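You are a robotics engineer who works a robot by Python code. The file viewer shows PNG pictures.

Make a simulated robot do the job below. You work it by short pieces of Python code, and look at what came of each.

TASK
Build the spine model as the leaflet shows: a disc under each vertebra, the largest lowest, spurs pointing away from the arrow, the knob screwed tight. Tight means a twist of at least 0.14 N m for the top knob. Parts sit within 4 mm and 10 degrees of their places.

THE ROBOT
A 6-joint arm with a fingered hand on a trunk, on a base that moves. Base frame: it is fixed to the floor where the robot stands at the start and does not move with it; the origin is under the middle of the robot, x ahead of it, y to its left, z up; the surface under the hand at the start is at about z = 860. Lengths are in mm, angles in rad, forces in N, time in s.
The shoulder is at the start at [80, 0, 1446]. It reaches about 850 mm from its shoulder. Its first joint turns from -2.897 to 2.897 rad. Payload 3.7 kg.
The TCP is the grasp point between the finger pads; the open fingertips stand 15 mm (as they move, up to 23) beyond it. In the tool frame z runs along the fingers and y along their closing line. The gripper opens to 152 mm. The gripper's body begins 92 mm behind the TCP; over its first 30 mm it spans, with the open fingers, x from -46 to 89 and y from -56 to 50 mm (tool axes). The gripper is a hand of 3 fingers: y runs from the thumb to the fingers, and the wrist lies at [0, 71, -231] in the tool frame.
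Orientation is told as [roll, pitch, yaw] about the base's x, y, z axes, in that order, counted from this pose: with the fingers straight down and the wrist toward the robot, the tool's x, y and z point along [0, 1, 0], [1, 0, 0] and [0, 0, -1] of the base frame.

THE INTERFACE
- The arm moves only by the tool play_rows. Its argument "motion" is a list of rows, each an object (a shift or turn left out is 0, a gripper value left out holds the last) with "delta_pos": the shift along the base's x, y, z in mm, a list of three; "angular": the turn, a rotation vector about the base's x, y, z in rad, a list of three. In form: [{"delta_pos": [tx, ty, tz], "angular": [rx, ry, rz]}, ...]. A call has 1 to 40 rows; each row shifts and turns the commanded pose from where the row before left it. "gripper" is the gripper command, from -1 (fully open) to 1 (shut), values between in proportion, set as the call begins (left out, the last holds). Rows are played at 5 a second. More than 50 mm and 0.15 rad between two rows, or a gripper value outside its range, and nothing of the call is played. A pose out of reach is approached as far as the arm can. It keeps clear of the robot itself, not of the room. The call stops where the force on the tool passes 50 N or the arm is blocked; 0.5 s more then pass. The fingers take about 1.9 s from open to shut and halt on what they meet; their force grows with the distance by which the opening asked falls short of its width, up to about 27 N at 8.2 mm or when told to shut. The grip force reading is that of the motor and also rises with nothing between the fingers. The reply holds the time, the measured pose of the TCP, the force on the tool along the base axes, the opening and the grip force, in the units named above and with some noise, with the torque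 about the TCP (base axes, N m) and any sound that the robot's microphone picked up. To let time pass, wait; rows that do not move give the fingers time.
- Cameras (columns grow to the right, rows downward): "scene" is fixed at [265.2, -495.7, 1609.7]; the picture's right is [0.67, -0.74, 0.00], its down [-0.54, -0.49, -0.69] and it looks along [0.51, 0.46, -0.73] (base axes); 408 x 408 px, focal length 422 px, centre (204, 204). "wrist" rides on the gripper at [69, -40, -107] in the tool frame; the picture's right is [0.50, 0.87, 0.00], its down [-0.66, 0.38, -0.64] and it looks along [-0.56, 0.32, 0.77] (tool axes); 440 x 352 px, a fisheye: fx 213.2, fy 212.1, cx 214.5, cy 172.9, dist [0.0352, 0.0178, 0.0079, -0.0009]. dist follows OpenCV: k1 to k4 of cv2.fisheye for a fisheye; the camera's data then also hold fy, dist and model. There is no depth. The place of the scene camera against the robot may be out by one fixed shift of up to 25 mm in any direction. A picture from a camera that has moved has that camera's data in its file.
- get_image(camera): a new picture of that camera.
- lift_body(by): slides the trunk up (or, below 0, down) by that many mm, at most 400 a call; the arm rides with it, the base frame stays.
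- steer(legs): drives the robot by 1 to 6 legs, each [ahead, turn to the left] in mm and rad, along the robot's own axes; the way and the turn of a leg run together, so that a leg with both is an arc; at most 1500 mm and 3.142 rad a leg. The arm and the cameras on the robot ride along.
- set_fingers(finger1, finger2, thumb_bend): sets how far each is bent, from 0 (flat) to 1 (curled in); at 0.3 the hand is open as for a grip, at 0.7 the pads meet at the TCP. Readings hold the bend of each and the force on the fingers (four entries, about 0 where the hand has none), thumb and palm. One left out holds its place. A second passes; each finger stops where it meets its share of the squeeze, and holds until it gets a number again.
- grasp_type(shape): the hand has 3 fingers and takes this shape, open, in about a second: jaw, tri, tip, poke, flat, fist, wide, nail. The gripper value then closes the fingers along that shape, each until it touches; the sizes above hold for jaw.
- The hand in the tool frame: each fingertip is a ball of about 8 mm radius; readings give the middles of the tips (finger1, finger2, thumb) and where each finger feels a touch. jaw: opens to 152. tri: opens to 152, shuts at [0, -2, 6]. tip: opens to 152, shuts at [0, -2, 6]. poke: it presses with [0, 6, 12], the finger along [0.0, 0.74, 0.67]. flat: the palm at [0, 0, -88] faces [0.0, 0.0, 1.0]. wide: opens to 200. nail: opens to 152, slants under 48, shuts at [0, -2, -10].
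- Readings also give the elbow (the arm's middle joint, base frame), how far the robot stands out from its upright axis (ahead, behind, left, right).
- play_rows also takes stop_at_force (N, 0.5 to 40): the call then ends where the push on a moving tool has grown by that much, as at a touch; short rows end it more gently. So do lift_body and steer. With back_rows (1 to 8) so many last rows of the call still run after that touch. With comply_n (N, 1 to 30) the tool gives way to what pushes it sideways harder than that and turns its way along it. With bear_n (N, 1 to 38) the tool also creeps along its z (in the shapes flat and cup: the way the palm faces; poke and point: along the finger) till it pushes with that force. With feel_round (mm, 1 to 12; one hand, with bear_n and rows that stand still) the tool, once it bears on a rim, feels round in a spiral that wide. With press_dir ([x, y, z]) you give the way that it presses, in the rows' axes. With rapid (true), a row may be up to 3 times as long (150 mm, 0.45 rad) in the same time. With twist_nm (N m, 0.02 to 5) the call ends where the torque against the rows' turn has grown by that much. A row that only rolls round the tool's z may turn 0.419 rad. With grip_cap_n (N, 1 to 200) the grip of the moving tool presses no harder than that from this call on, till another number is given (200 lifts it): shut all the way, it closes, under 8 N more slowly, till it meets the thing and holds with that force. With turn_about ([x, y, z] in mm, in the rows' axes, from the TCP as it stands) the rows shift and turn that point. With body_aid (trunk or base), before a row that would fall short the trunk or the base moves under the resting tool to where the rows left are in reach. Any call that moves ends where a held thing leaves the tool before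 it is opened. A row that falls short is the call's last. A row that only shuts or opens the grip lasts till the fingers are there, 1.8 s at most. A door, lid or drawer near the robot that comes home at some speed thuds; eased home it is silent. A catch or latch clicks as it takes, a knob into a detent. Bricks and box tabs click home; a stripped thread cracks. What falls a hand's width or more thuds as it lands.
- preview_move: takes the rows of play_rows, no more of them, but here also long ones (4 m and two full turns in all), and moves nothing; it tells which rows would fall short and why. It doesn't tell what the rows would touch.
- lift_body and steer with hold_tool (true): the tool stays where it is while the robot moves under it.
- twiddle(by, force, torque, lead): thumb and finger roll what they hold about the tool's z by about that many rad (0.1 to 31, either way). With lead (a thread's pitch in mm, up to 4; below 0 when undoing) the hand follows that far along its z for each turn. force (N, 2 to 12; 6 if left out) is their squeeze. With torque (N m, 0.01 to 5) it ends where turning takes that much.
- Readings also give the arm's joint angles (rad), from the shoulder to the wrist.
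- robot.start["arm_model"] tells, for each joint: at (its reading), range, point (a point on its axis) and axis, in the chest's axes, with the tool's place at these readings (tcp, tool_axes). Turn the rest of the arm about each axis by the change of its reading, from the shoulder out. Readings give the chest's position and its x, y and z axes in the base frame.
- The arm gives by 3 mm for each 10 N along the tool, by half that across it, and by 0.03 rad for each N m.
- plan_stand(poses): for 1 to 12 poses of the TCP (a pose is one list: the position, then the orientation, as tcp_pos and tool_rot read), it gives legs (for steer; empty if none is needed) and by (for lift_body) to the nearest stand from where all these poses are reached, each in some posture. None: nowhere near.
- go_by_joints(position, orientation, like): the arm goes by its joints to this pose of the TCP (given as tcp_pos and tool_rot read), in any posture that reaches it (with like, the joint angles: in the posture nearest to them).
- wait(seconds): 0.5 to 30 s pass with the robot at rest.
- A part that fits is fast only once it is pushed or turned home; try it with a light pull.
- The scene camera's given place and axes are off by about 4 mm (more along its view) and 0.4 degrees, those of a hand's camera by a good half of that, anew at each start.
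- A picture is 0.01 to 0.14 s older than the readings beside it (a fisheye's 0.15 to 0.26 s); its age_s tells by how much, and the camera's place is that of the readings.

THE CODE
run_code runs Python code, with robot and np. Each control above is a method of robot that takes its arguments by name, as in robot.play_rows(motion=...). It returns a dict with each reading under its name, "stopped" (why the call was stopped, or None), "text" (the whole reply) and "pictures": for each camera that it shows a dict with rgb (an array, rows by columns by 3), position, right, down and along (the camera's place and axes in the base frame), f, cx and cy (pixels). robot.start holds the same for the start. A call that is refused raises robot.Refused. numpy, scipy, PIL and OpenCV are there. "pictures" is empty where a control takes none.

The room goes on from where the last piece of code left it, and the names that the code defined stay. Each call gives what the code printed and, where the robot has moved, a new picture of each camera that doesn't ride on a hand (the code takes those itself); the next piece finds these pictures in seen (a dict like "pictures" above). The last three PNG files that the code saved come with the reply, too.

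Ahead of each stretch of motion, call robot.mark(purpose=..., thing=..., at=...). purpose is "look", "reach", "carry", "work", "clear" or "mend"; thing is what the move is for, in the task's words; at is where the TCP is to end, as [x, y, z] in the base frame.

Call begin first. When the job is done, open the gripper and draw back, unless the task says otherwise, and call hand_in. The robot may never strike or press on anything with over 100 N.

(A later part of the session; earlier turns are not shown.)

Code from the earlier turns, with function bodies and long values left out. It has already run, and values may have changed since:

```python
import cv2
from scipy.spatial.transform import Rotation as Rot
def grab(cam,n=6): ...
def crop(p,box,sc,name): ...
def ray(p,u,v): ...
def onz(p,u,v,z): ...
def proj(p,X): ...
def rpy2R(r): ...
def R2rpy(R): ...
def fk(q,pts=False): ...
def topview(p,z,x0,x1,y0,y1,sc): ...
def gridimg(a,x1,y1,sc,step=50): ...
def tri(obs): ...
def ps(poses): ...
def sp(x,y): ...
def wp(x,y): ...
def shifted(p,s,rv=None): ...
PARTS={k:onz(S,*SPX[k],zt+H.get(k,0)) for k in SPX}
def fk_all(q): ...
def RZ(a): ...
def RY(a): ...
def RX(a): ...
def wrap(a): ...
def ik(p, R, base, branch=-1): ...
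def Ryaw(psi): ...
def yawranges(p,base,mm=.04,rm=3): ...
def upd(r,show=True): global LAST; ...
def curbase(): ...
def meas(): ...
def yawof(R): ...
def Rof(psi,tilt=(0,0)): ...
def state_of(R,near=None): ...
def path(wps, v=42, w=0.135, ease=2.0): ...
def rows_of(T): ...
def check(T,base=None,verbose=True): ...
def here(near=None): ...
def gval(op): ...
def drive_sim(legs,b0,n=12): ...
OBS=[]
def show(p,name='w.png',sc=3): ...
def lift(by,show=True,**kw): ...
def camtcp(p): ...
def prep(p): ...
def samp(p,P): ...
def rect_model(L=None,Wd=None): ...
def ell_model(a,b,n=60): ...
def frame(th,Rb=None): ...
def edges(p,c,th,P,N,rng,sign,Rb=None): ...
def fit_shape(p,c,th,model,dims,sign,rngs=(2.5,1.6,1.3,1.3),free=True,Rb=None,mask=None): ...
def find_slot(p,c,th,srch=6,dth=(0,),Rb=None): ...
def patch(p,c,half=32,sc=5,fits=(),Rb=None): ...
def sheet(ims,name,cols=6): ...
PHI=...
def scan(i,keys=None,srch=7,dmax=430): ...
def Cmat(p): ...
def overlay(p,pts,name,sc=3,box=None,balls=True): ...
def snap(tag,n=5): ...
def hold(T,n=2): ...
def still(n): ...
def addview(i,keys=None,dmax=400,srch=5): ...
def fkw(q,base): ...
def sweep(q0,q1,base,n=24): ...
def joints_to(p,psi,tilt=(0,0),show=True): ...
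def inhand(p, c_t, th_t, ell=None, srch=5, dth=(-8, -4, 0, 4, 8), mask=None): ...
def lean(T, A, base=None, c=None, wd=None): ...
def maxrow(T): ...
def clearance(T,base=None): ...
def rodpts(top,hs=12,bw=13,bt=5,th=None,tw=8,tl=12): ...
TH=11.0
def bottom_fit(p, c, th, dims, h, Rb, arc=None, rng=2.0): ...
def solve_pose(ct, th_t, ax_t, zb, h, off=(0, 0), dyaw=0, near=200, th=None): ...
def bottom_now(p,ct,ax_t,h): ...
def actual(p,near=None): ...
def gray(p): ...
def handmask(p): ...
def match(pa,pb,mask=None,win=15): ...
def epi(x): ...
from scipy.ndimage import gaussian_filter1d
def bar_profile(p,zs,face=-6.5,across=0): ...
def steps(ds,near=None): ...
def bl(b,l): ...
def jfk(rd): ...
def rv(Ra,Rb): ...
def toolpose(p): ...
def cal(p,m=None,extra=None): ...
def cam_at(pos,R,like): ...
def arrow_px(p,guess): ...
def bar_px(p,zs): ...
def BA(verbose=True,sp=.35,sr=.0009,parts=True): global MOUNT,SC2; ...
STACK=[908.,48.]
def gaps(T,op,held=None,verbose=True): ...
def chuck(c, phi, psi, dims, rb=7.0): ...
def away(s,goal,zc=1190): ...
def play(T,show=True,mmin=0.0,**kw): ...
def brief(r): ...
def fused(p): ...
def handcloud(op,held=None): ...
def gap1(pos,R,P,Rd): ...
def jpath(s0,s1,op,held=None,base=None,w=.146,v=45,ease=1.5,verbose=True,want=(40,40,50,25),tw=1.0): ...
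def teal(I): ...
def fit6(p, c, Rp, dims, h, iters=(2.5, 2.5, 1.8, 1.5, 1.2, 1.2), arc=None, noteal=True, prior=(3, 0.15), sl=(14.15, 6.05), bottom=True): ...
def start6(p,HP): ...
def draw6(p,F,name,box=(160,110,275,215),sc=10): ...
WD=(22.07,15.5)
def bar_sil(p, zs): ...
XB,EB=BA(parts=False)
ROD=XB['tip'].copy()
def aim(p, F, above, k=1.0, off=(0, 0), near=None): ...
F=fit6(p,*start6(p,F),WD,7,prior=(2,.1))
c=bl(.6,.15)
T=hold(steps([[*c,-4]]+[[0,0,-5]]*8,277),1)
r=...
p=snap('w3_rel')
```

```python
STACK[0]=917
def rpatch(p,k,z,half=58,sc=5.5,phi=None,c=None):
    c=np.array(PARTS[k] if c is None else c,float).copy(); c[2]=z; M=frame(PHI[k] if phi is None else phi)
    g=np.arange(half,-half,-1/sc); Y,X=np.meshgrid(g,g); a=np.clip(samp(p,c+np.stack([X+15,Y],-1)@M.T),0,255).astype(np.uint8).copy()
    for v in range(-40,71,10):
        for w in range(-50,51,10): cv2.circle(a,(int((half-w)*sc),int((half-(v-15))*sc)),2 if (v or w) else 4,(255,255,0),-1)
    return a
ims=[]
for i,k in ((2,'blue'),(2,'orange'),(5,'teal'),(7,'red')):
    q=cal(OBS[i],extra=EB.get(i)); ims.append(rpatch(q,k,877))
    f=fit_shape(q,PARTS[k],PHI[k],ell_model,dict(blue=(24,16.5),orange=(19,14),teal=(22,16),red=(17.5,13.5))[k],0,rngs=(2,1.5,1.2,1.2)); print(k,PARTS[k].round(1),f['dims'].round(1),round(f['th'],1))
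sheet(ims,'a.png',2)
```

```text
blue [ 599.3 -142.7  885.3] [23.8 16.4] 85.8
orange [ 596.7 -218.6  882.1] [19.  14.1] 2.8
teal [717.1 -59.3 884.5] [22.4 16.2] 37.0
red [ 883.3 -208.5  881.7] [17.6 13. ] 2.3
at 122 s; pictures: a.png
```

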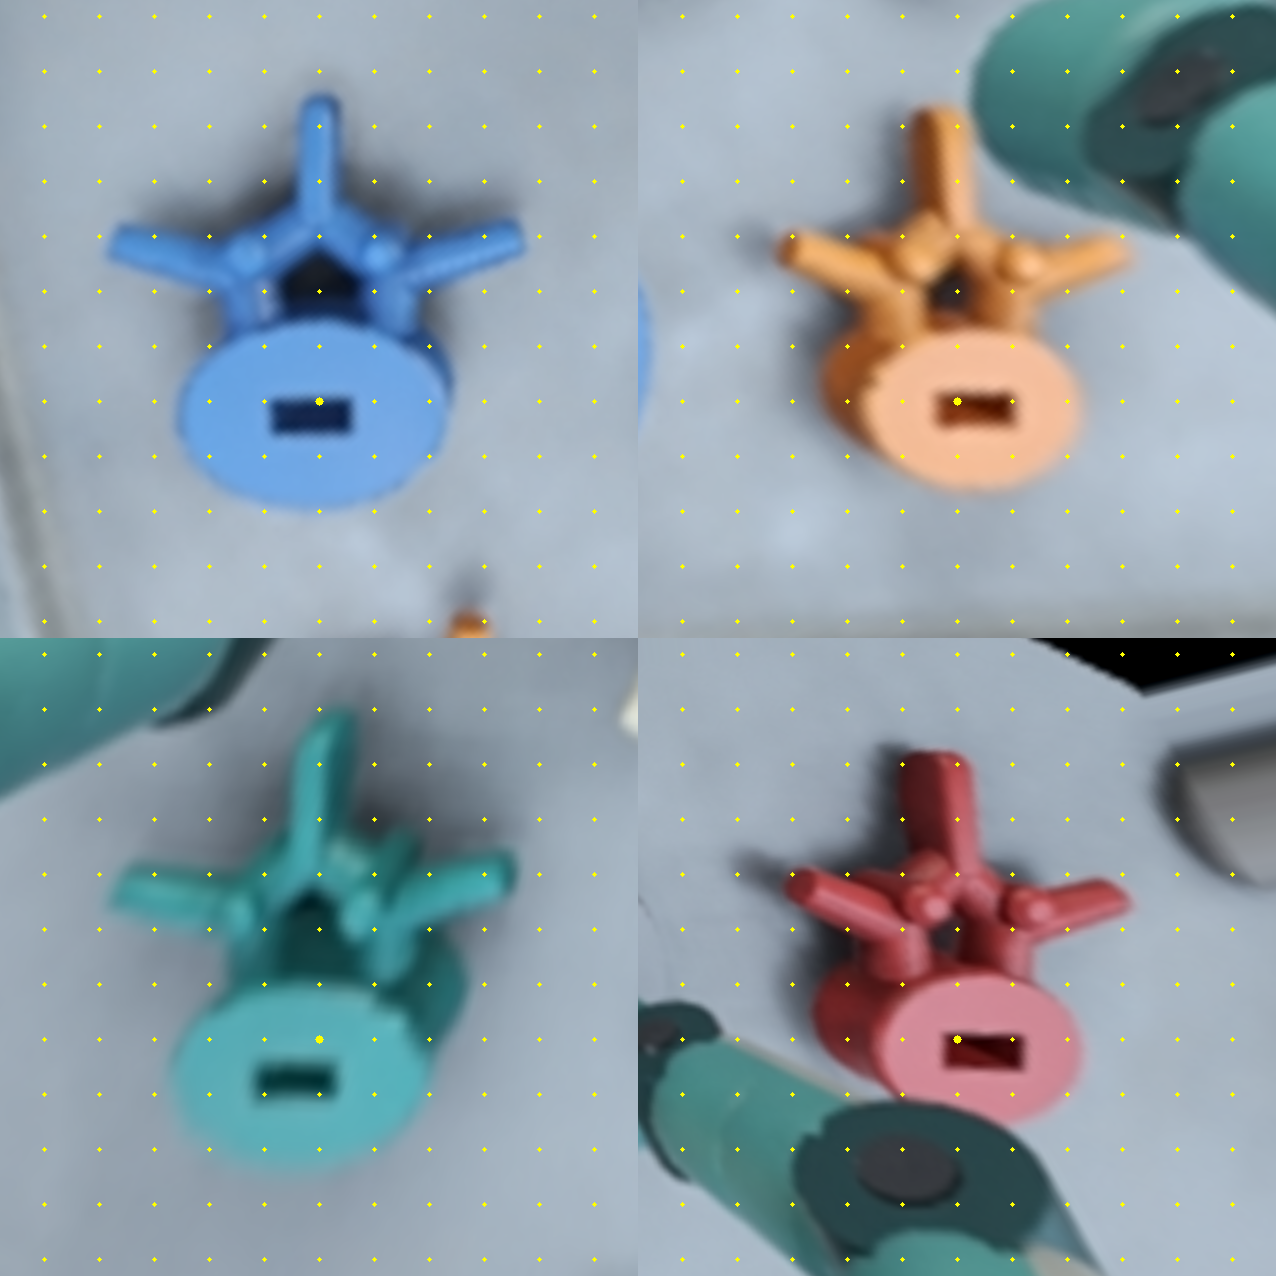

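```python
def retime(B,v=42,w=.14,ease=2.,smooth=.7):
    B=np.array(B,float)
    def seg(B): return np.array([max(np.linalg.norm(b[:3]-a[:3])/v,Rot.from_matrix(Rof(b[3],b[4:6])@Rof(a[3],a[4:6]).T).magnitude()/w) for a,b in zip(B[:-1],B[1:])])+1e-9
    L=np.r_[0,np.cumsum(seg(B))]; u=np.linspace(0,L[-1],max(40,int(L[-1]*8))); C=np.stack([np.interp(u,L,B[:,i]) for i in range(6)],1)
    if smooth:
        n=len(C); ext=np.vstack([2*C[0]-C[:0:-1],C,2*C[-1]-C[-2::-1]]); C=gaussian_filter1d(ext,smooth/(u[1]-u[0]),axis=0)[n-1:2*n-1]; C[0]=B[0]; C[-1]=B[-1]
    L=np.r_[0,np.cumsum(seg(C))]; N=int(np.ceil(L[-1]+ease)); k=np.arange(N)+.5; sp_=np.minimum(1,np.minimum(k,N-k)/ease); u=np.r_[0,np.cumsum(sp_)]; u=u/u[-1]*L[-1]
    return np.stack([np.interp(u,L,C[:,i]) for i in range(6)],1)
def exitw(s,k=60):
    a=np.radians(s[3]+k); d=np.array([np.cos(a),np.sin(a)])
    return np.array([s,[*(s[:2]+d*15),s[2]+8,*s[3:]],[*(s[:2]+d*50),s[2]+14,*s[3:]],[*(s[:2]+d*95),s[2]+8,s[3],s[4]*.5,s[5]*.5]])
def vgrasp(k,back=-5.,psi_rod=251.):
    c=PARTS[k]; g=c[:2]+back*np.array([np.cos(np.radians(PHI[k])),np.sin(np.radians(PHI[k]))]); return g,psi_rod-TH+PHI[k]
g,psi=vgrasp('purple'); psi+=360; print(g,psi)
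b=curbase()
for z in (935,920,884): print(z,ik([*g,z],Rof(psi),b)[:3])
E=exitw(here(278)); J=jpath(E[-1],np.array([*g,930,psi,0,0]),70,want=(40,40,50,22))
T=retime(np.vstack([E,J[1:]]),w=.143); check(T); gaps(T,70); print(maxrow(T)); print(T[::2].round(0))
print(robot.preview_move(motion=rows_of(T))['text'])
```

```text
[ 681.6548196  -305.01669482] 454.5
935 (array([-0.0030436 ,  0.28151497,  0.        ,  1.44568902, -0.70752744, -1.73234147, -1.62194915]), np.float64(0.27478852742366655), np.float64(105.78113976714536))
920 (array([-0.0030436 ,  0.28175439,  0.        ,  1.3885032 , -0.70233142, -1.68896276, -1.58468805]), np.float64(0.31816723817875414), np.float64(96.31174665082648))
884 (array([-0.0030436 ,  0.29428811,  0.        ,  1.23247973, -0.69647319, -1.57908195, -1.49217649]), np.float64(0.4280480479900719), np.float64(72.55137593053132))
rows 24 joint margin 0.083 reach margin 44.9 max step 0.19 q end [-0.    0.28  0.    1.43 -0.71 -1.72 -1.61] elbow end [ 415. -272. 1159.] min elbow z 1159
   gaps: rod 52 stack 102 leaflet 89
   max row [24.783  0.144] max tilt 30
rows 27 joint margin 0.081 reach margin 46.1 max step 0.18 q end [-0.    0.28  0.    1.43 -0.71 -1.72 -1.61] elbow end [ 415. -272. 1159.] min elbow z 1159
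   gaps: rod 13 stack 102 leaflet 90
(np.float64(41.16848467102629), np.float64(0.1410907225650645))
[[ 593.  152. 1086.  278.   -6.    6.]
 [ 630.  137. 1095.  278.   -5.    5.]
 [ 689.   99. 1075.  285.   -5.   -2.]
 [ 704.   70. 1044.  300.   -6.  -10.]
 [ 718.   42. 1016.  315.   -6.  -17.]
 [ 731.   12.  992.  330.   -4.  -23.]
 [ 743.  -22.  973.  346.   -1.  -27.]
 [ 751.  -59.  960.  363.    2.  -29.]
 [ 754. -100.  952.  379.    4.  -29.]
 [ 751. -143.  948.  395.    5.  -26.]
 [ 740. -185.  945.  411.    5.  -21.]
 [ 724. -226.  941.  426.    5.  -15.]
 [ 704. -265.  935.  441.    3.   -7.]
 [ 685. -300.  931.  453.    0.   -1.]]
every row is in reach
fingertips at the last pose, as now bent (base frame): [[607.0, -269.0, 925.0], [750.0, -258.0, 925.0], [689.0, -388.0, 924.0]]
at 122 s; pictures: scene
```

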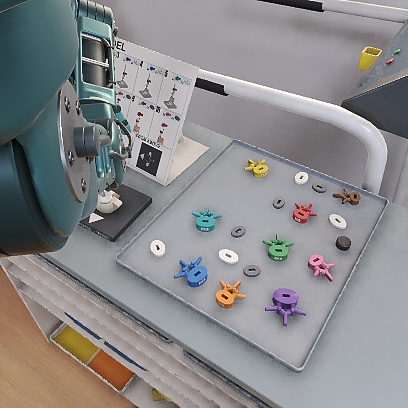

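```python
print(gaps(T[:7],150),gaps(T[:8],110),gaps(T,63))
robot.mark(purpose='reach',thing='purple vertebra',at=[*g,884])
r=play(hold(T,3),gripper=gval(63)); p=snap('purple_hover'); 
def locate(p,k,dims,srch=5):
    f=find_slot(p,PARTS[k],PHI[k],srch,(-6,-3,0,3,6)); e=fit_shape(p,f['c'],f['th'],ell_model,dims,0,rngs=(2,1.5,1.2,1.2),mask=lambda X,P:~teal(samp(p,X)) if k!='teal' else np.ones(len(X),bool))
    print('  ',k,'slot',(f['c']-PARTS[k]).round(1),'th %.1f'%f['th'],f['dims'].round(1),'q %.2f'%f['q'],'| ell',(e['c']-PARTS[k]).round(1),'th %.1f'%e['th'],e['dims'].round(2),'q %.2f'%e['q']); return f,e
f,e=locate(p,'purple',(25.3,17.5)); sheet([rpatch(p,'purple',877,sc=7)],'a.png',1); show(p)
addview(len(OBS)-1)
```

```text
gaps: rod 13 stack 99 leaflet 74
   gaps: rod 13 stack 93 leaflet 81
   gaps: rod 13 stack 105 leaflet 92
(np.float64(13.295775008811773), np.float64(99.36534419944671), np.float64(73.97945209132024)) (np.float64(13.295775008811773), np.float64(93.35665458655346), np.float64(80.59690562991143)) (np.float64(13.295775008811773), np.float64(105.00183436138342), np.float64(92.1221510143927))
t 127.6 tcp [681.2, -305.4, 930.8] F [0.04, -0.14, -0.11] w 62.2 gf 0.0 ff [0.0, 0.1, 0.0] chest z 1477.5 STOP: None
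  snap 34 purple_hover tool [ 681.  -305.5  930.3] [94.75 -0.22  0.17] cmd [ 681.7 -305.   930. ] [94.5  0.   0. ]
   purple slot [-1.  -0.6  0. ] th -145.6 [14.2  5.8] q 0.98 | ell [-1.2 -0.9  0. ] th -147.5 [24.58 17.16] q 0.77
    34 purple [-1.  -0.6  0. ] -145.6 [14.2  5.8] 0.98 166
    34 blue [-0.4 -0.9  0. ] 84.6 [13.8  5.5] 0.81 255
    34 orange [-0.7 -0.2  0. ] 4.6 [13.7  6. ] 0.95 202
    34 pink [-0.9 -0.6  0. ] -105.9 [13.8  5.8] 0.84 239
    34 w1 [-0.2  0.1  0. ] -23.8 [14.   5.7] 0.74 362
    34 g2 [-0.8 -0.4  0. ] 44.7 [14.   5.9] 0.88 221
at 128 s; pictures: scene, a.png, w.png
```

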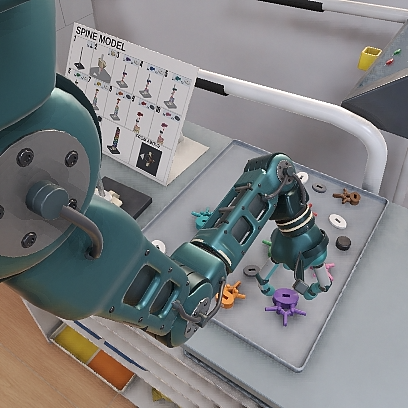

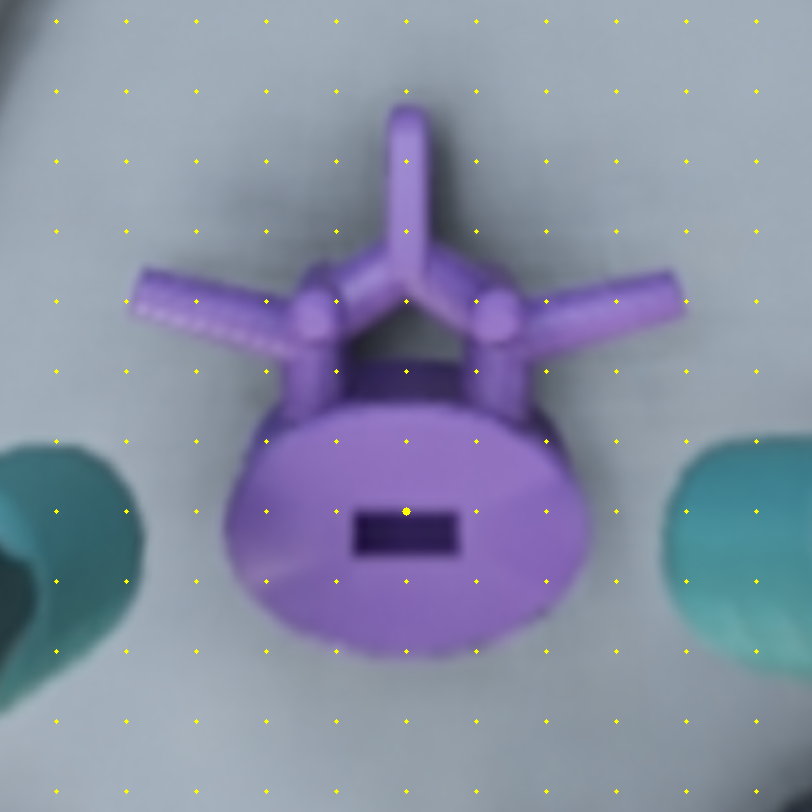

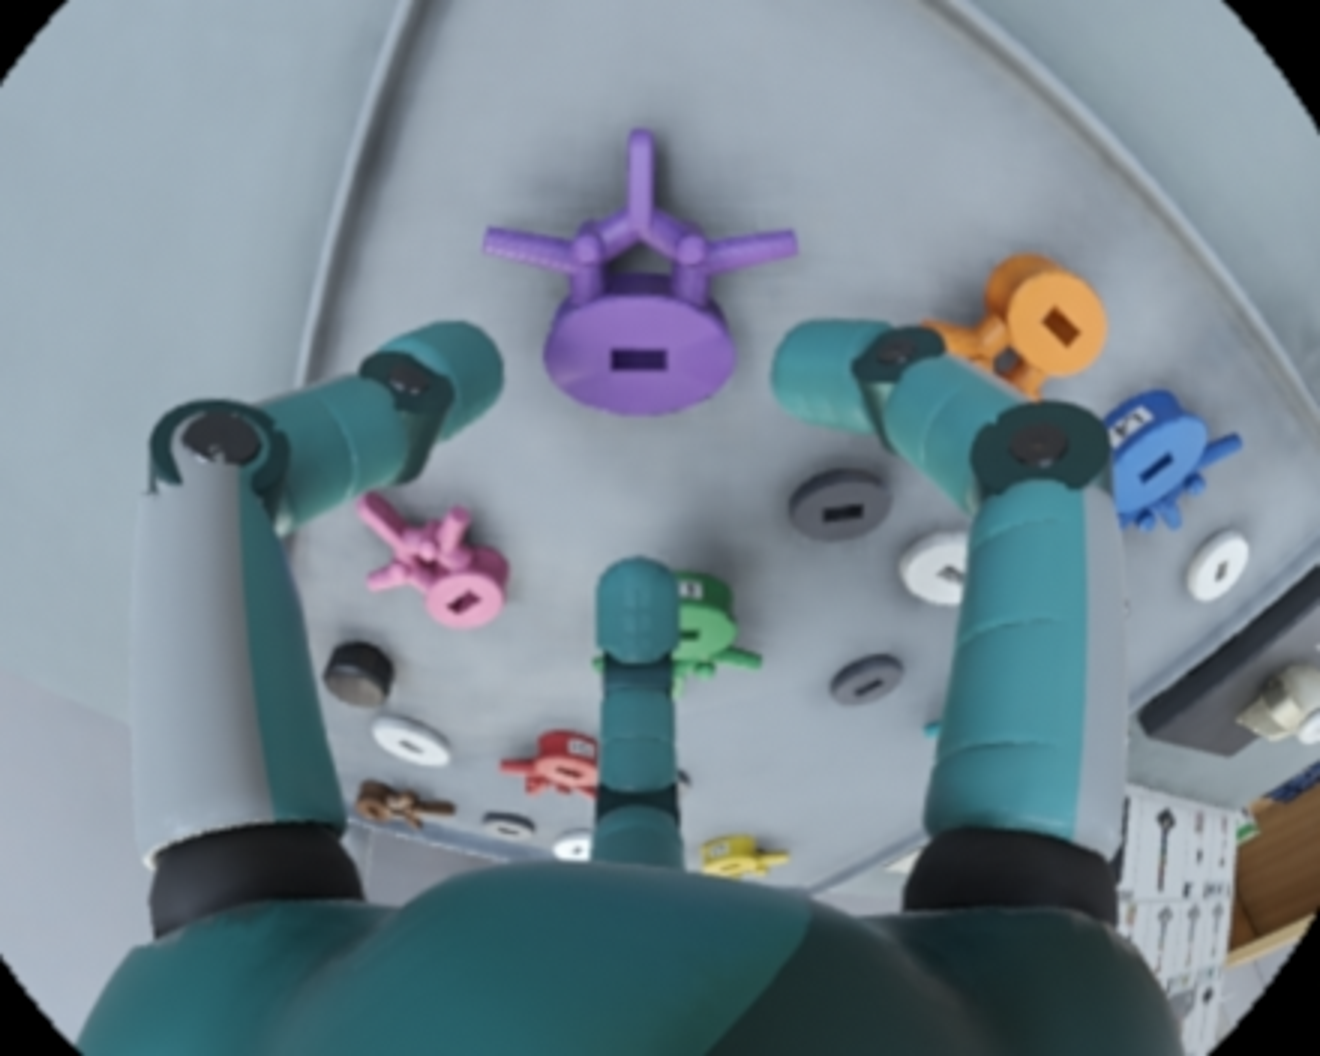

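```python
XB,EB=BA(verbose=False,parts=False); PARTS.update(XB); ROD=XB['tip'].copy(); print(PARTS['purple'].round(1),EB[34].round(3))
p=cal(OBS[34],extra=EB[34]); f,e=locate(p,'purple',(24.6,17.15)); PHI['purple']=-145.8
def godown(p,g,psi,z,v=16,**kw):
    near=here(psi)[3]; act=actual(p,near); tgt=here(near)+(np.array([*g,z,psi,0,0])-act)*[.7,.7,1,1,.7,.7]
    mid=tgt.copy(); mid[2]=z+(here()[2]-z)*.55
    T=path([here(near),mid,tgt],v=v,w=.1,ease=1.5); return play(T,**kw)
g,psi=vgrasp('purple',-5)
r=godown(p,g,psi,885,stop_at_force=4)
assert r['stopped'] is None
r=play(still(6),gripper=1,grip_cap_n=10); print(r['fingertips'])
p=snap('purple_grip'); t,R=toolpose(p); VD=dict(purple=(24.6,17.15)); VH=dict(purple=PARTS['purple'][2]-865.6)
F=fit6(p,PARTS['purple'],RZ(np.radians(PHI['purple'])),VD['purple'],VH['purple'],iters=(4,3,2,1.5,1.2,1.2),bottom=False,prior=(.5,.02)); draw6(p,F,'a.png',(130,50,300,220),7)
```

```text
cost 56.3 184 mount [2.34 2.49 1.94] [-0.0028  0.0029 -0.0016] sd [0.27 1.15 1.37] [0.001  0.001  0.0009] tool frame [  67.37  -37.73 -104.9 ] [872.84 872.78]
arrow [556.7 141.3 882.7] [0.4 0.4 2.9]
tip [ 594.2  148.6 1161.8] [0.2 0.3 1.8]
[ 677.2 -308.2  885.8] [ 0.218  0.093  0.118 -0.    -0.     0.   ]
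   purple slot [-0.1 -0.   0. ] th -145.6 [14.2  5.9] q 0.98 | ell [-0.3 -0.3  0. ] th -147.4 [24.67 17.22] q 0.77
t 129.9 tcp [681.1, -304.1, 885.6] F [0.5, 0.2, -0.1] w 62.2 gf 0.1 ff [0.0, 0.0, 0.0] chest z 1477.5 STOP: None
t 131.9 tcp [681.3, -304.0, 885.8] F [-0.15, 0.01, 0.01] w 37.2 gf 7.3 ff [5.7, 6.2, 5.7] chest z 1477.5 STOP: None
   | touch: [[20.3, 13.8, 6.0], [-13.4, 8.4, 6.2], [-1.3, -20.7, 6.6]]
[[26.1, 14.5, 5.9], [-20.7, 11.0, 6.7], [-0.6, -26.3, 5.5]]
  snap 35 purple_grip tool [ 681.1 -304.3  885. ] [94.21 -0.22  0.21] cmd [ 681.7 -305.   884.6] [93.93  0.16 -0.12]
   fit6 ct [ 1.92  1.27 -0.82] lean [-0.1 -0.5] th 121.9 q 0.66 sd [0.19 0.07 0.25] [0.7 0.4 1.1]
at 132 s; pictures: scene, a.png
```

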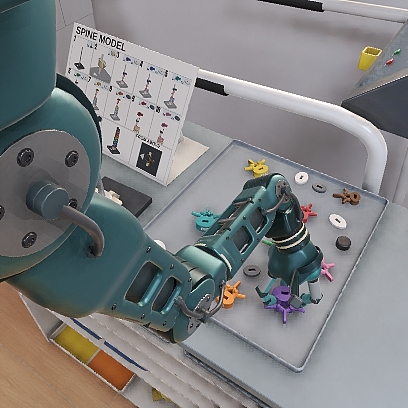

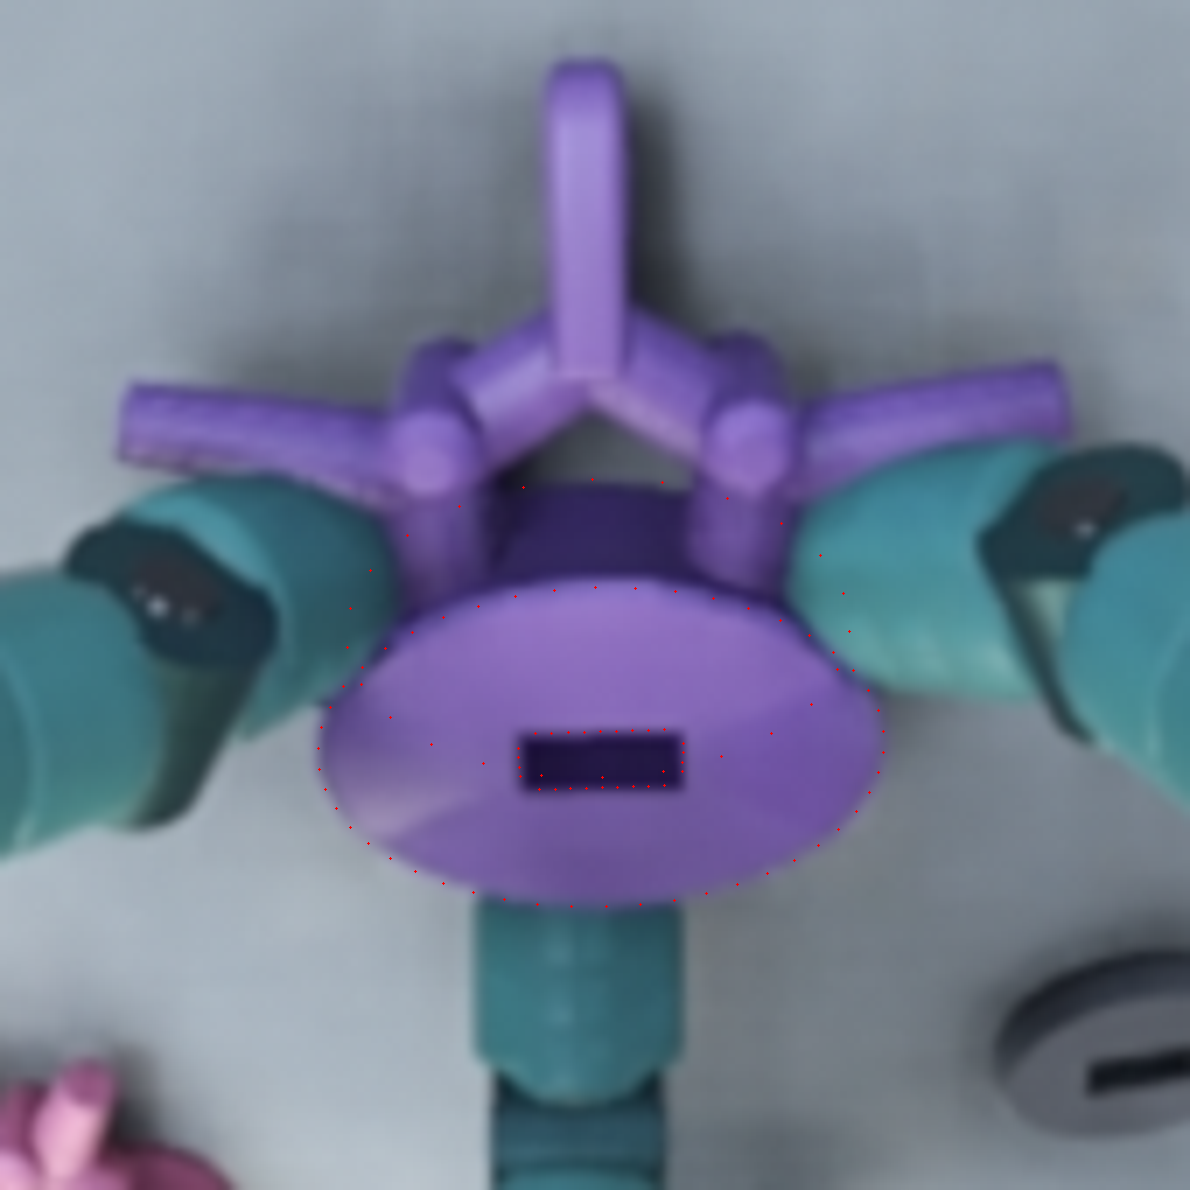

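```python
F['sym']=False; F['ax']=np.array([0,0,1.]); F0=dict(F)
want=solve_pose(F['ct'],F['th'],F['ax'],ROD[2]+7,F['h'],near=250); print(want.round(1),ik(want[:3],Rof(want[3]),curbase())[:3])
def carry(F,op,held,above=7,near=250,up=22,direct=None,base=None,s0=None):
    s0=here(near) if s0 is None else s0
    want=solve_pose(F['ct'],F['th'],F['ax'],ROD[2]+above,F['h'],near=near)+BIAS
    s1=s0+[0,0,up,0,0,0]; pre=want+[0,0,13,0,0,0]
    J=jpath(s1,pre,op,held,base=base,verbose=False,want=(35,35,50,22)); fin=J[-1]-[0,0,13,0,0,0]
    T=retime(np.vstack([s0,J,fin]),w=.143,smooth=.35); check(T,base); gaps(T[2:-1],op,held); print('   ',np.round(maxrow(T),3),'max tilt %.0f'%np.linalg.norm(T[:,4:6],axis=1).max()); return T
BIAS=np.array([0,-.3,.3,-.25,-.3,0])
T=carry(F,38,(55,21),s0=here(454)); print(T[::3].round(0),T[-4:].round(0))
```

```text
[ 592.8  150.5 1188.2  249.1    0.     0. ] (array([-0.78940841,  0.76278969,  0.        ,  1.61006307,  0.17737372, -1.69163013,  2.9497987 ]), np.float64(0.05217130300393258), np.float64(135.1669520615182))
rows 30 joint margin 0.049 reach margin 73.0 max step 0.19 q end [-0.79  0.77  0.    1.61  0.17 -1.7   2.95] elbow end [ 444.  -81. 1256.] min elbow z 1161
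   gaps: rod 14 stack 146 leaflet 108
    [35.297  0.139] max tilt 40
[[ 682. -305.  885.  454.    0.   -0.]
 [ 707. -274.  920.  442.    2.   -7.]
 [ 741. -220.  944.  421.    3.  -19.]
 [ 748. -157.  963.  400.    0.  -31.]
 [ 741.  -96.  983.  377.   -2.  -39.]
 [ 740.  -46. 1017.  353.   -4.  -39.]
 [ 747.   -4. 1071.  329.   -5.  -33.]
 [ 749.   29. 1142.  307.   -5.  -24.]
 [ 719.   64. 1198.  285.   -6.  -14.]
 [ 649.  113. 1209.  263.   -4.   -4.]
 [ 593.  150. 1189.  249.   -0.    0.]] [[ 649.  113. 1209.  263.   -4.   -4.]
 [ 620.  133. 1205.  255.   -2.   -2.]
 [ 598.  147. 1197.  250.   -1.   -0.]
 [ 593.  150. 1189.  249.   -0.    0.]]
at 132 s; pictures: none, as the robot has not moved
```

```python
pv=robot.preview_move(motion=rows_of(T))['text']; print(pv); assert 'short' not in pv
robot.mark(purpose='carry',thing='purple vertebra',at=[593,150,1086])
r=play(hold(T,3)); print(r['joint angles']); p=snap('purple_over',8)
F=fit6(p,*start6(p,F0),VD['purple'],VH['purple'],bottom=False,prior=(.7,.02)); F['sym']=False; bottom_now(p,F['ct'],F['ax'],F['h']); draw6(p,F,'a.png',(130,20,300,220),6)
o,u=bar_sil(p,np.arange(960,1070,15)); print(o.round(2),u)
```

```text
every row is in reach
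fingertips at the last pose, as now bent (base frame): [[612.0, 127.0, 1184.0], [570.0, 147.0, 1183.0], [602.0, 175.0, 1183.0]]
t 139.0 tcp [593.5, 150.6, 1189.8] F [0.35, 0.41, -0.21] w 38.2 gf 6.7 ff [6.3, 7.3, 3.9] chest z 1477.5 STOP: None
   | touch: [[19.4, 13.8, 5.8], [-15.2, 9.1, 5.6], [-0.6, -18.9, 4.9]]
[-0.792, 0.761, 0.0, 1.616, 0.173, -1.698, 2.948]
  snap 36 purple_over tool [ 592.2  149.8 1188.9] [249.21  -0.24  -0.11] cmd [ 592.8  150.2 1188.5] [248.87  -0.3    0.  ]
   fit6 ct [2.09 1.94 3.58] lean [ 3.2 -1.1] th 123.8 q 0.53 sd [0.29 0.09 0.36] [0.8 0.4 1.3]
   underside: back 0.23 left -1.63 above tip 3.3 | bore leans back 3.41 left -0.98 deg
[[ 960.      1.24    1.28   23.04]
 [ 975.      1.09    0.83   13.08]
 [ 990.      1.25    0.76   33.19]
 [1005.      1.32    0.1    19.12]
 [1020.      1.06    1.27   26.9 ]
 [1035.     -0.1     2.88   28.59]
 [1050.      0.48    1.14   28.55]
 [1065.      0.54    0.88    9.64]] [ 0.17150922 -0.98518252  0.        ]
at 139 s; pictures: scene, a.png
```

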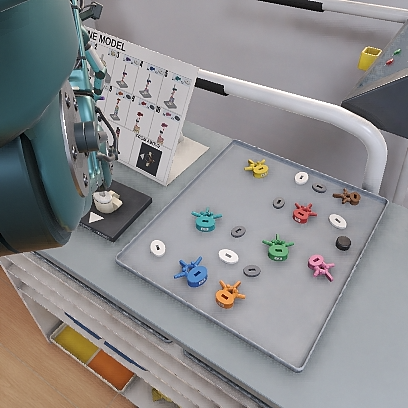

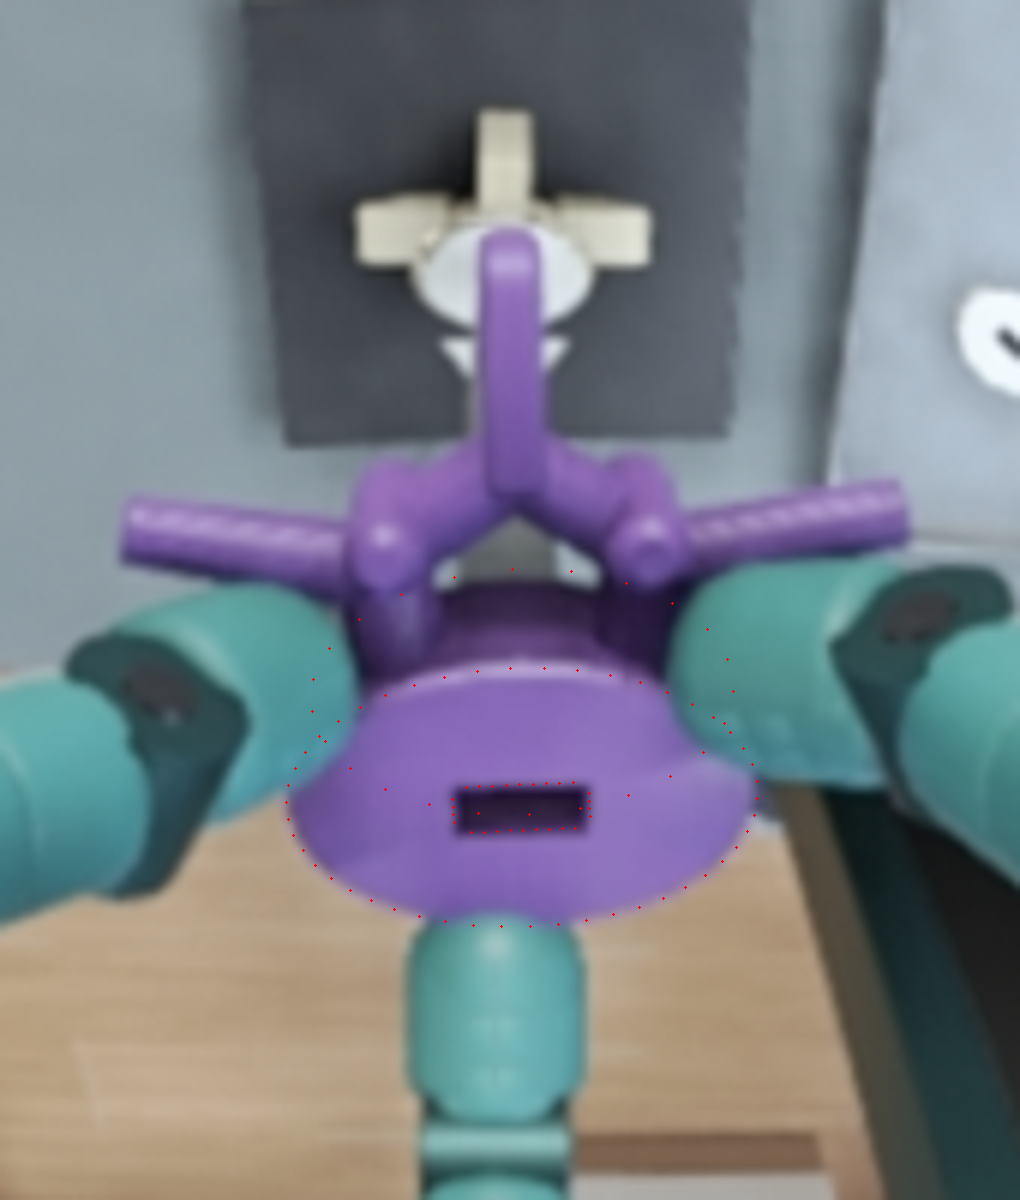

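```python
def curves(dims,h):
    S=[]
    P,N=rect_model(14.15,6.0); S.append(('slot',P,N,0,1))
    P,N=ell_model(*dims,n=96); S.append(('top',P,N,0,0))
    k=(P[:,0]>0)&(np.abs(P[:,1])<.27*dims[0]); S.append(('bot',P[k],N[k],h,0))
    return S
def offs(p,c,Rp,S,rng):
    v=Rp.T@(p['position']-c); J=[];O=[];OK=[];NM=[]
    for nm,P,N,d,sg in S:
        cc=c-Rp[:,2]*d; off,gm,ok=edges(p,cc,0,P,N,rng,sg,Rp)
        if nm=='top':
            ok&=~isfinger(p,cc+(P-N*1.0)@Rp[:,:2].T)&~(isfinger(p,cc+(P+N*1.5)@Rp[:,:2].T)&(P[:,0]>-2))
            ok&=~((P[:,0]>0)&(np.abs(P[:,1])>.3*np.abs(P[:,1]).max()))
        X=np.c_[P,np.full(len(P),-d)]; V=v-X; n3=np.c_[N,-(N*V[:,:2]).sum(1)/V[:,2]]
        J.append(np.c_[n3,np.cross(X,n3)]); O.append(off); OK.append(ok&(gm>5)); NM+=[nm]*len(P)
    return np.vstack(J),np.concatenate(O),np.concatenate(OK),np.array(NM)
def isfinger(p,X): return teal(samp(p,X)) if CUR not in('teal','green','blue') else np.zeros(len(X),bool)
def track(p,ref,c,Rp,prior=(4,.06),iters=(2.2,1.8,1.5,1.3,1.3)):
    S=ref['S']; c=np.array(c,float); c0=c.copy(); R0_=Rp.copy()
    for rng in iters:
        J,o,ok,nm=offs(p,c,Rp,S,rng); o=o-ref['o']; w0=(ok&ref['ok'])*np.where(nm=='slot',1.5,np.where(nm=='bot',2.,1.)); w=w0.copy()
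        cur=np.r_[Rp.T@(c-c0),Rp.T@Rot.from_matrix(Rp@R0_.T).as_rotvec()]; lam=np.diag(np.array([.01,.01,1/prior[0],1/prior[1],1/prior[1],.1])**2)*.3**2
        for _ in range(10):
            x=np.linalg.solve(J.T@(J*w[:,None])+lam,J.T@(w*o)-lam@cur); e=o-J@x; w=w0/(1+(e/.35)**2)
        c=c+Rp@x[:3]; Rp=Rp@Rot.from_rotvec(x[3:]).as_matrix()
    t,R=toolpose(p); sp_=R.T@Rp[:,0]
    out=dict(c=c,Rp=Rp,ct=R.T@(c-t),ax=-R.T@Rp[:,2],th=np.degrees(np.arctan2(sp_[0],sp_[1])),h=ref['h'],dims=ref['dims'],sym=False)
    print('   track ct',out['ct'].round(2),'lean',np.degrees(out['ax'][:2]).round(1),'th %.1f'%out['th'],{k:(int((w0[nm==k]>0).sum()),round(float(w[nm==k].sum()/max(w0[nm==k].sum(),1e-9)),2)) for k in('slot','top','bot')})
    return out
def mkref(p,c,phi,dims,h):
    S=curves(dims,h); J,o,ok,nm=offs(p,np.array(c),RZ(np.radians(phi)),S,1.5)
    print('   ref offsets',{k:np.round(np.median(o[(nm==k)&ok]),2) for k in('slot','top','bot')}); return dict(S=S,o=o,ok=ok,h=h,dims=dims)
CUR='purple'; q=cal(OBS[35]); f=find_slot(q,F0['c'],PHI['purple']+1.5,2); print(f['c'].round(2),f['th'],f['dims'],F0['c'].round(2))
REF=mkref(q,f['c'],f['th'],VD['purple'],VH['purple'])
F=track(p,REF,F['c'],F['Rp']); bottom_now(p,F['ct'],F['ax'],F['h'])
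F=track(p,REF,F['c'],start6(p,F0)[1]); bottom_now(p,F['ct'],F['ax'],F['h']); draw6(p,F,'a.png',(165,80,270,185),11)
o,u=bar_sil(p,np.arange(1070,1120,6)); print(o.round(2))
```

```text
[ 679.34 -303.    885.87] -144.55397570888977 [14.09445047  6.10911157] [ 679.13 -303.18  885.87]
   ref offsets {'slot': np.float64(0.02), 'top': np.float64(-0.39), 'bot': np.float64(0.05)}
   track ct [0.92 2.7  5.02] lean [ 1.5 -0.6] th 122.0 {'slot': (26, 0.92), 'top': (52, 0.86), 'bot': (9, 0.94)}
   underside: back -1.80 left -1.50 above tip 1.9 | bore leans back 1.60 left -0.53 deg
   track ct [0.92 2.7  5.02] lean [ 1.4 -0.6] th 121.9 {'slot': (26, 0.92), 'top': (52, 0.86), 'bot': (9, 0.94)}
   underside: back -1.81 left -1.48 above tip 1.8 | bore leans back 1.58 left -0.48 deg
[[1070.      0.59    0.77   16.33]
 [1076.      0.53    0.82   22.21]
 [1082.     -0.06    2.14   10.33]
 [1088.      0.34   -0.31    8.32]
 [1094.      0.9    -2.     11.13]
 [1100.      0.39   -0.3     6.98]
 [1106.     -1.22   -0.54    5.73]
 [1112.      0.82    0.1     7.34]
 [1118.      0.44    0.83   10.17]]
at 139 s; pictures: a.png
```

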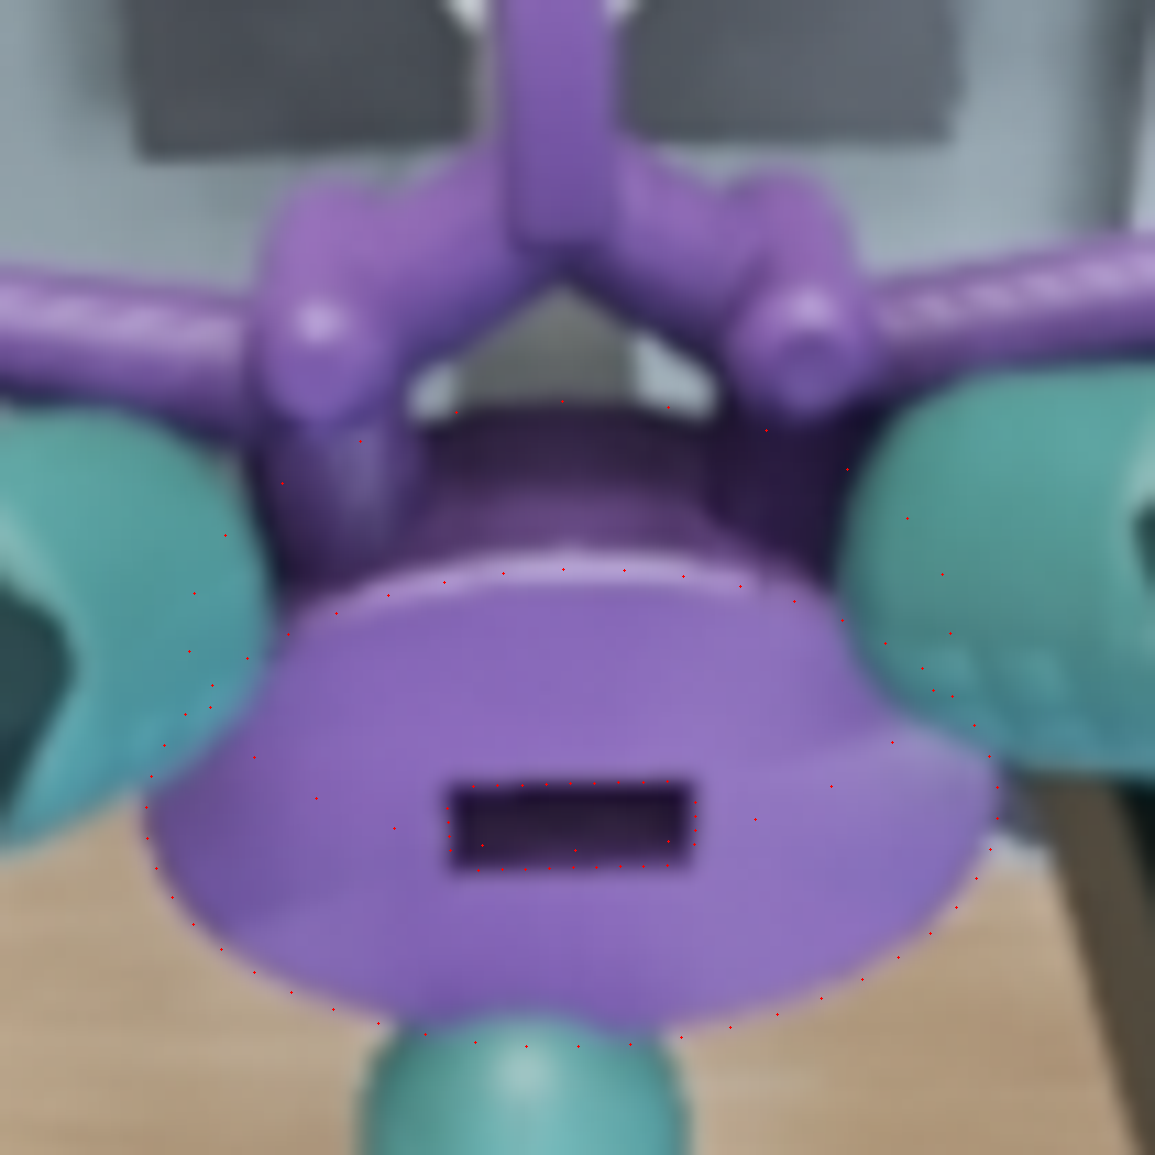

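```python
c=bl(1.4,1.0)
T=hold(steps([[*c,-.5],[0,0,-1.2]]+[[0,0,-1.8]]*6,249),2)
r=play(T,stop_at_force=3,grip_cap_n=4); print(r['fingertips']); p=snap('purple_in1'); F=track(p,REF,*start6(p,F)); bottom_now(p,F['ct'],F['ax'],F['h']); draw6(p,F,'a.png',(130,20,300,220),6)
```

```text
t 141.5 tcp [594.7, 151.8, 1175.7] F [0.13, 0.23, -0.27] w 39.1 gf 3.1 ff [2.4, 3.1, 1.1] chest z 1477.5 STOP: None
   | touch: [[20.4, 13.4, 6.2], [-14.6, 8.5, 5.5], [-1.7, -19.6, 5.6]]
[[26.5, 15.2, 5.7], [-20.0, 11.1, 6.1], [0.2, -26.5, 5.6]]
  snap 37 purple_in1 tool [ 593.9  151.1 1176.4] [249.2   -0.22  -0.1 ] cmd [ 594.   151.5 1176. ] [248.87  -0.3    0.  ]
   track ct [1.1  2.63 5.09] lean [0.4 0.6] th 122.6 {'slot': (26, 0.89), 'top': (54, 0.85), 'bot': (9, 0.99)}
   underside: back -0.26 left -0.71 above tip -10.7 | bore leans back 0.07 left -0.94 deg
at 141 s; pictures: scene, a.png
```

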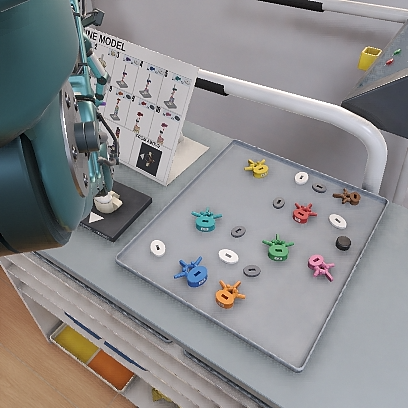

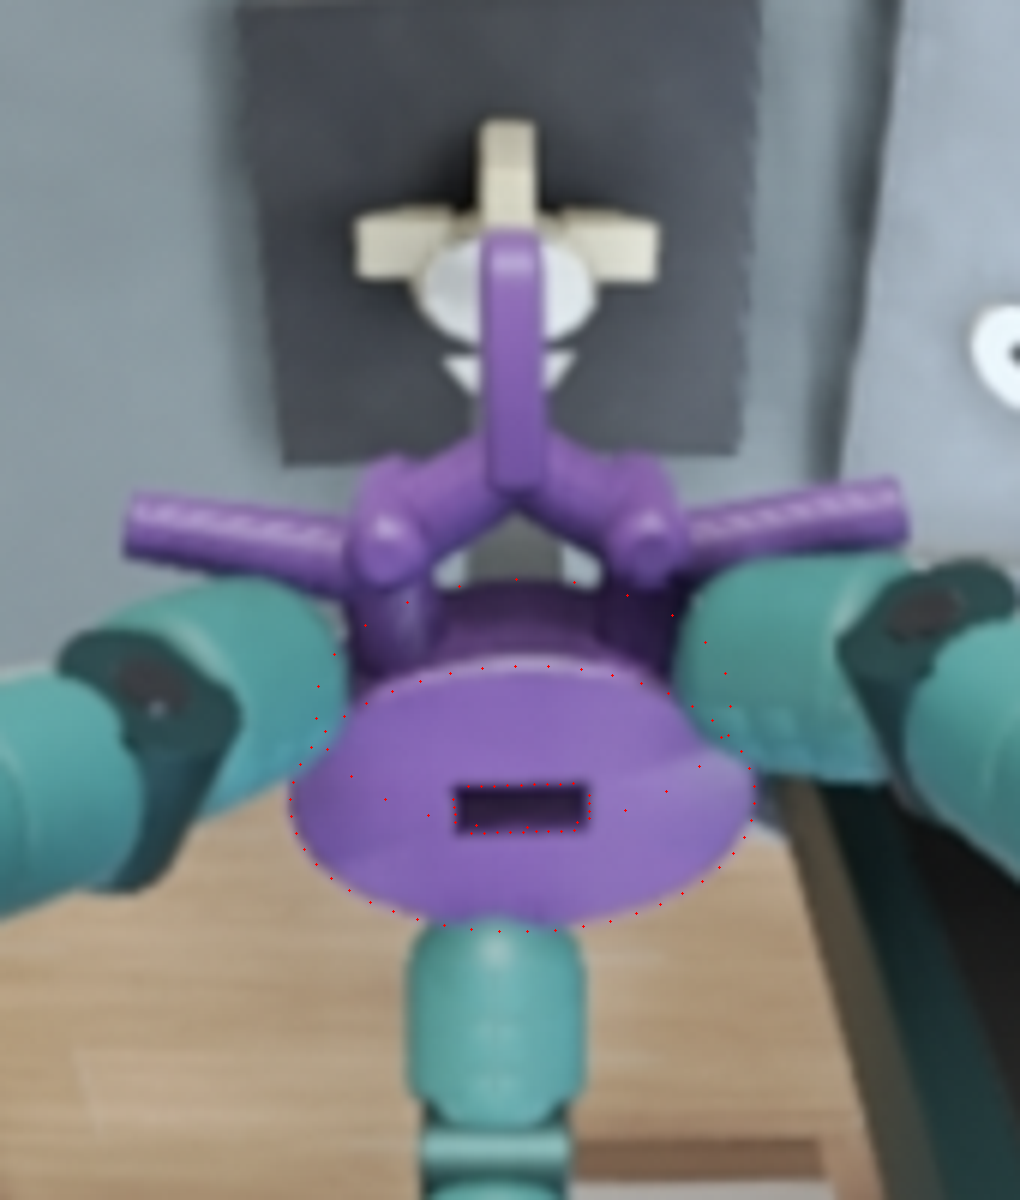

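```python
def slide(zend,near,slow=18,lat=(0,0),thr=3):
    if slow>0:
        n=int(np.ceil(slow/3.6)); T=steps([[*bl(*lat),-slow/n]]+[[0,0,-slow/n]]*(n-1),near); r=play(T,stop_at_force=thr)
        if r['stopped']: return r
    s=here(near); e=s.copy(); e[2]=zend
    if s[2]-zend>2: r=play(path([s,e],v=13,ease=1.5))
    return r
r=slide(1086,249,slow=18,lat=(.1,.2))
if r['stopped'] is None:
    p=snap('purple_low'); crop(p,(100,20,340,300),3,'a.png')
    robot.mark(purpose='clear',thing='purple vertebra',at=[655,80,1095])
    r=upd(robot.grasp_type(shape='nail')); SHAPE='nail'
    p=snap('purple_rel'); show(p)
```

```text
t 143.0 tcp [593.4, 152.3, 1157.6] F [0.6, -0.5, -0.6] w 39.3 gf 2.8 ff [2.5, 3.0, 0.9] chest z 1477.5 STOP: None
   | touch: [[20.8, 13.5, 5.4], [-14.9, 8.8, 5.4], [-2.8, -18.8, 4.7]]
t 145.1 tcp [593.8, 152.7, 1085.7] F [0.1, -0.4, -0.5] w 38.5 gf 2.7 ff [2.3, 2.8, 1.1] chest z 1477.5 STOP: None
   | touch: [[19.3, 13.1, 6.0], [-14.9, 9.8, 6.5], [-2.3, -19.0, 5.1]]
  snap 38 purple_low tool [ 593.5  151.6 1085.8] [249.18  -0.22  -0.1 ] cmd [ 594.1  151.7 1086. ] [248.87  -0.3    0.  ]
t 146.0 tcp [593.8, 152.8, 1086.1] F [-0.2, 0.3, -0.2] w 140.3 gf 0.0 ff [0.0, 0.2, 0.1] chest z 1477.5 STOP: None
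   | heard: thud
  snap 39 purple_rel tool [ 593.5  151.6 1086. ] [249.18  -0.21  -0.11] cmd [ 594.1  151.7 1086. ] [248.87  -0.3    0.  ]
at 146 s; pictures: scene, a.png, w.png
```

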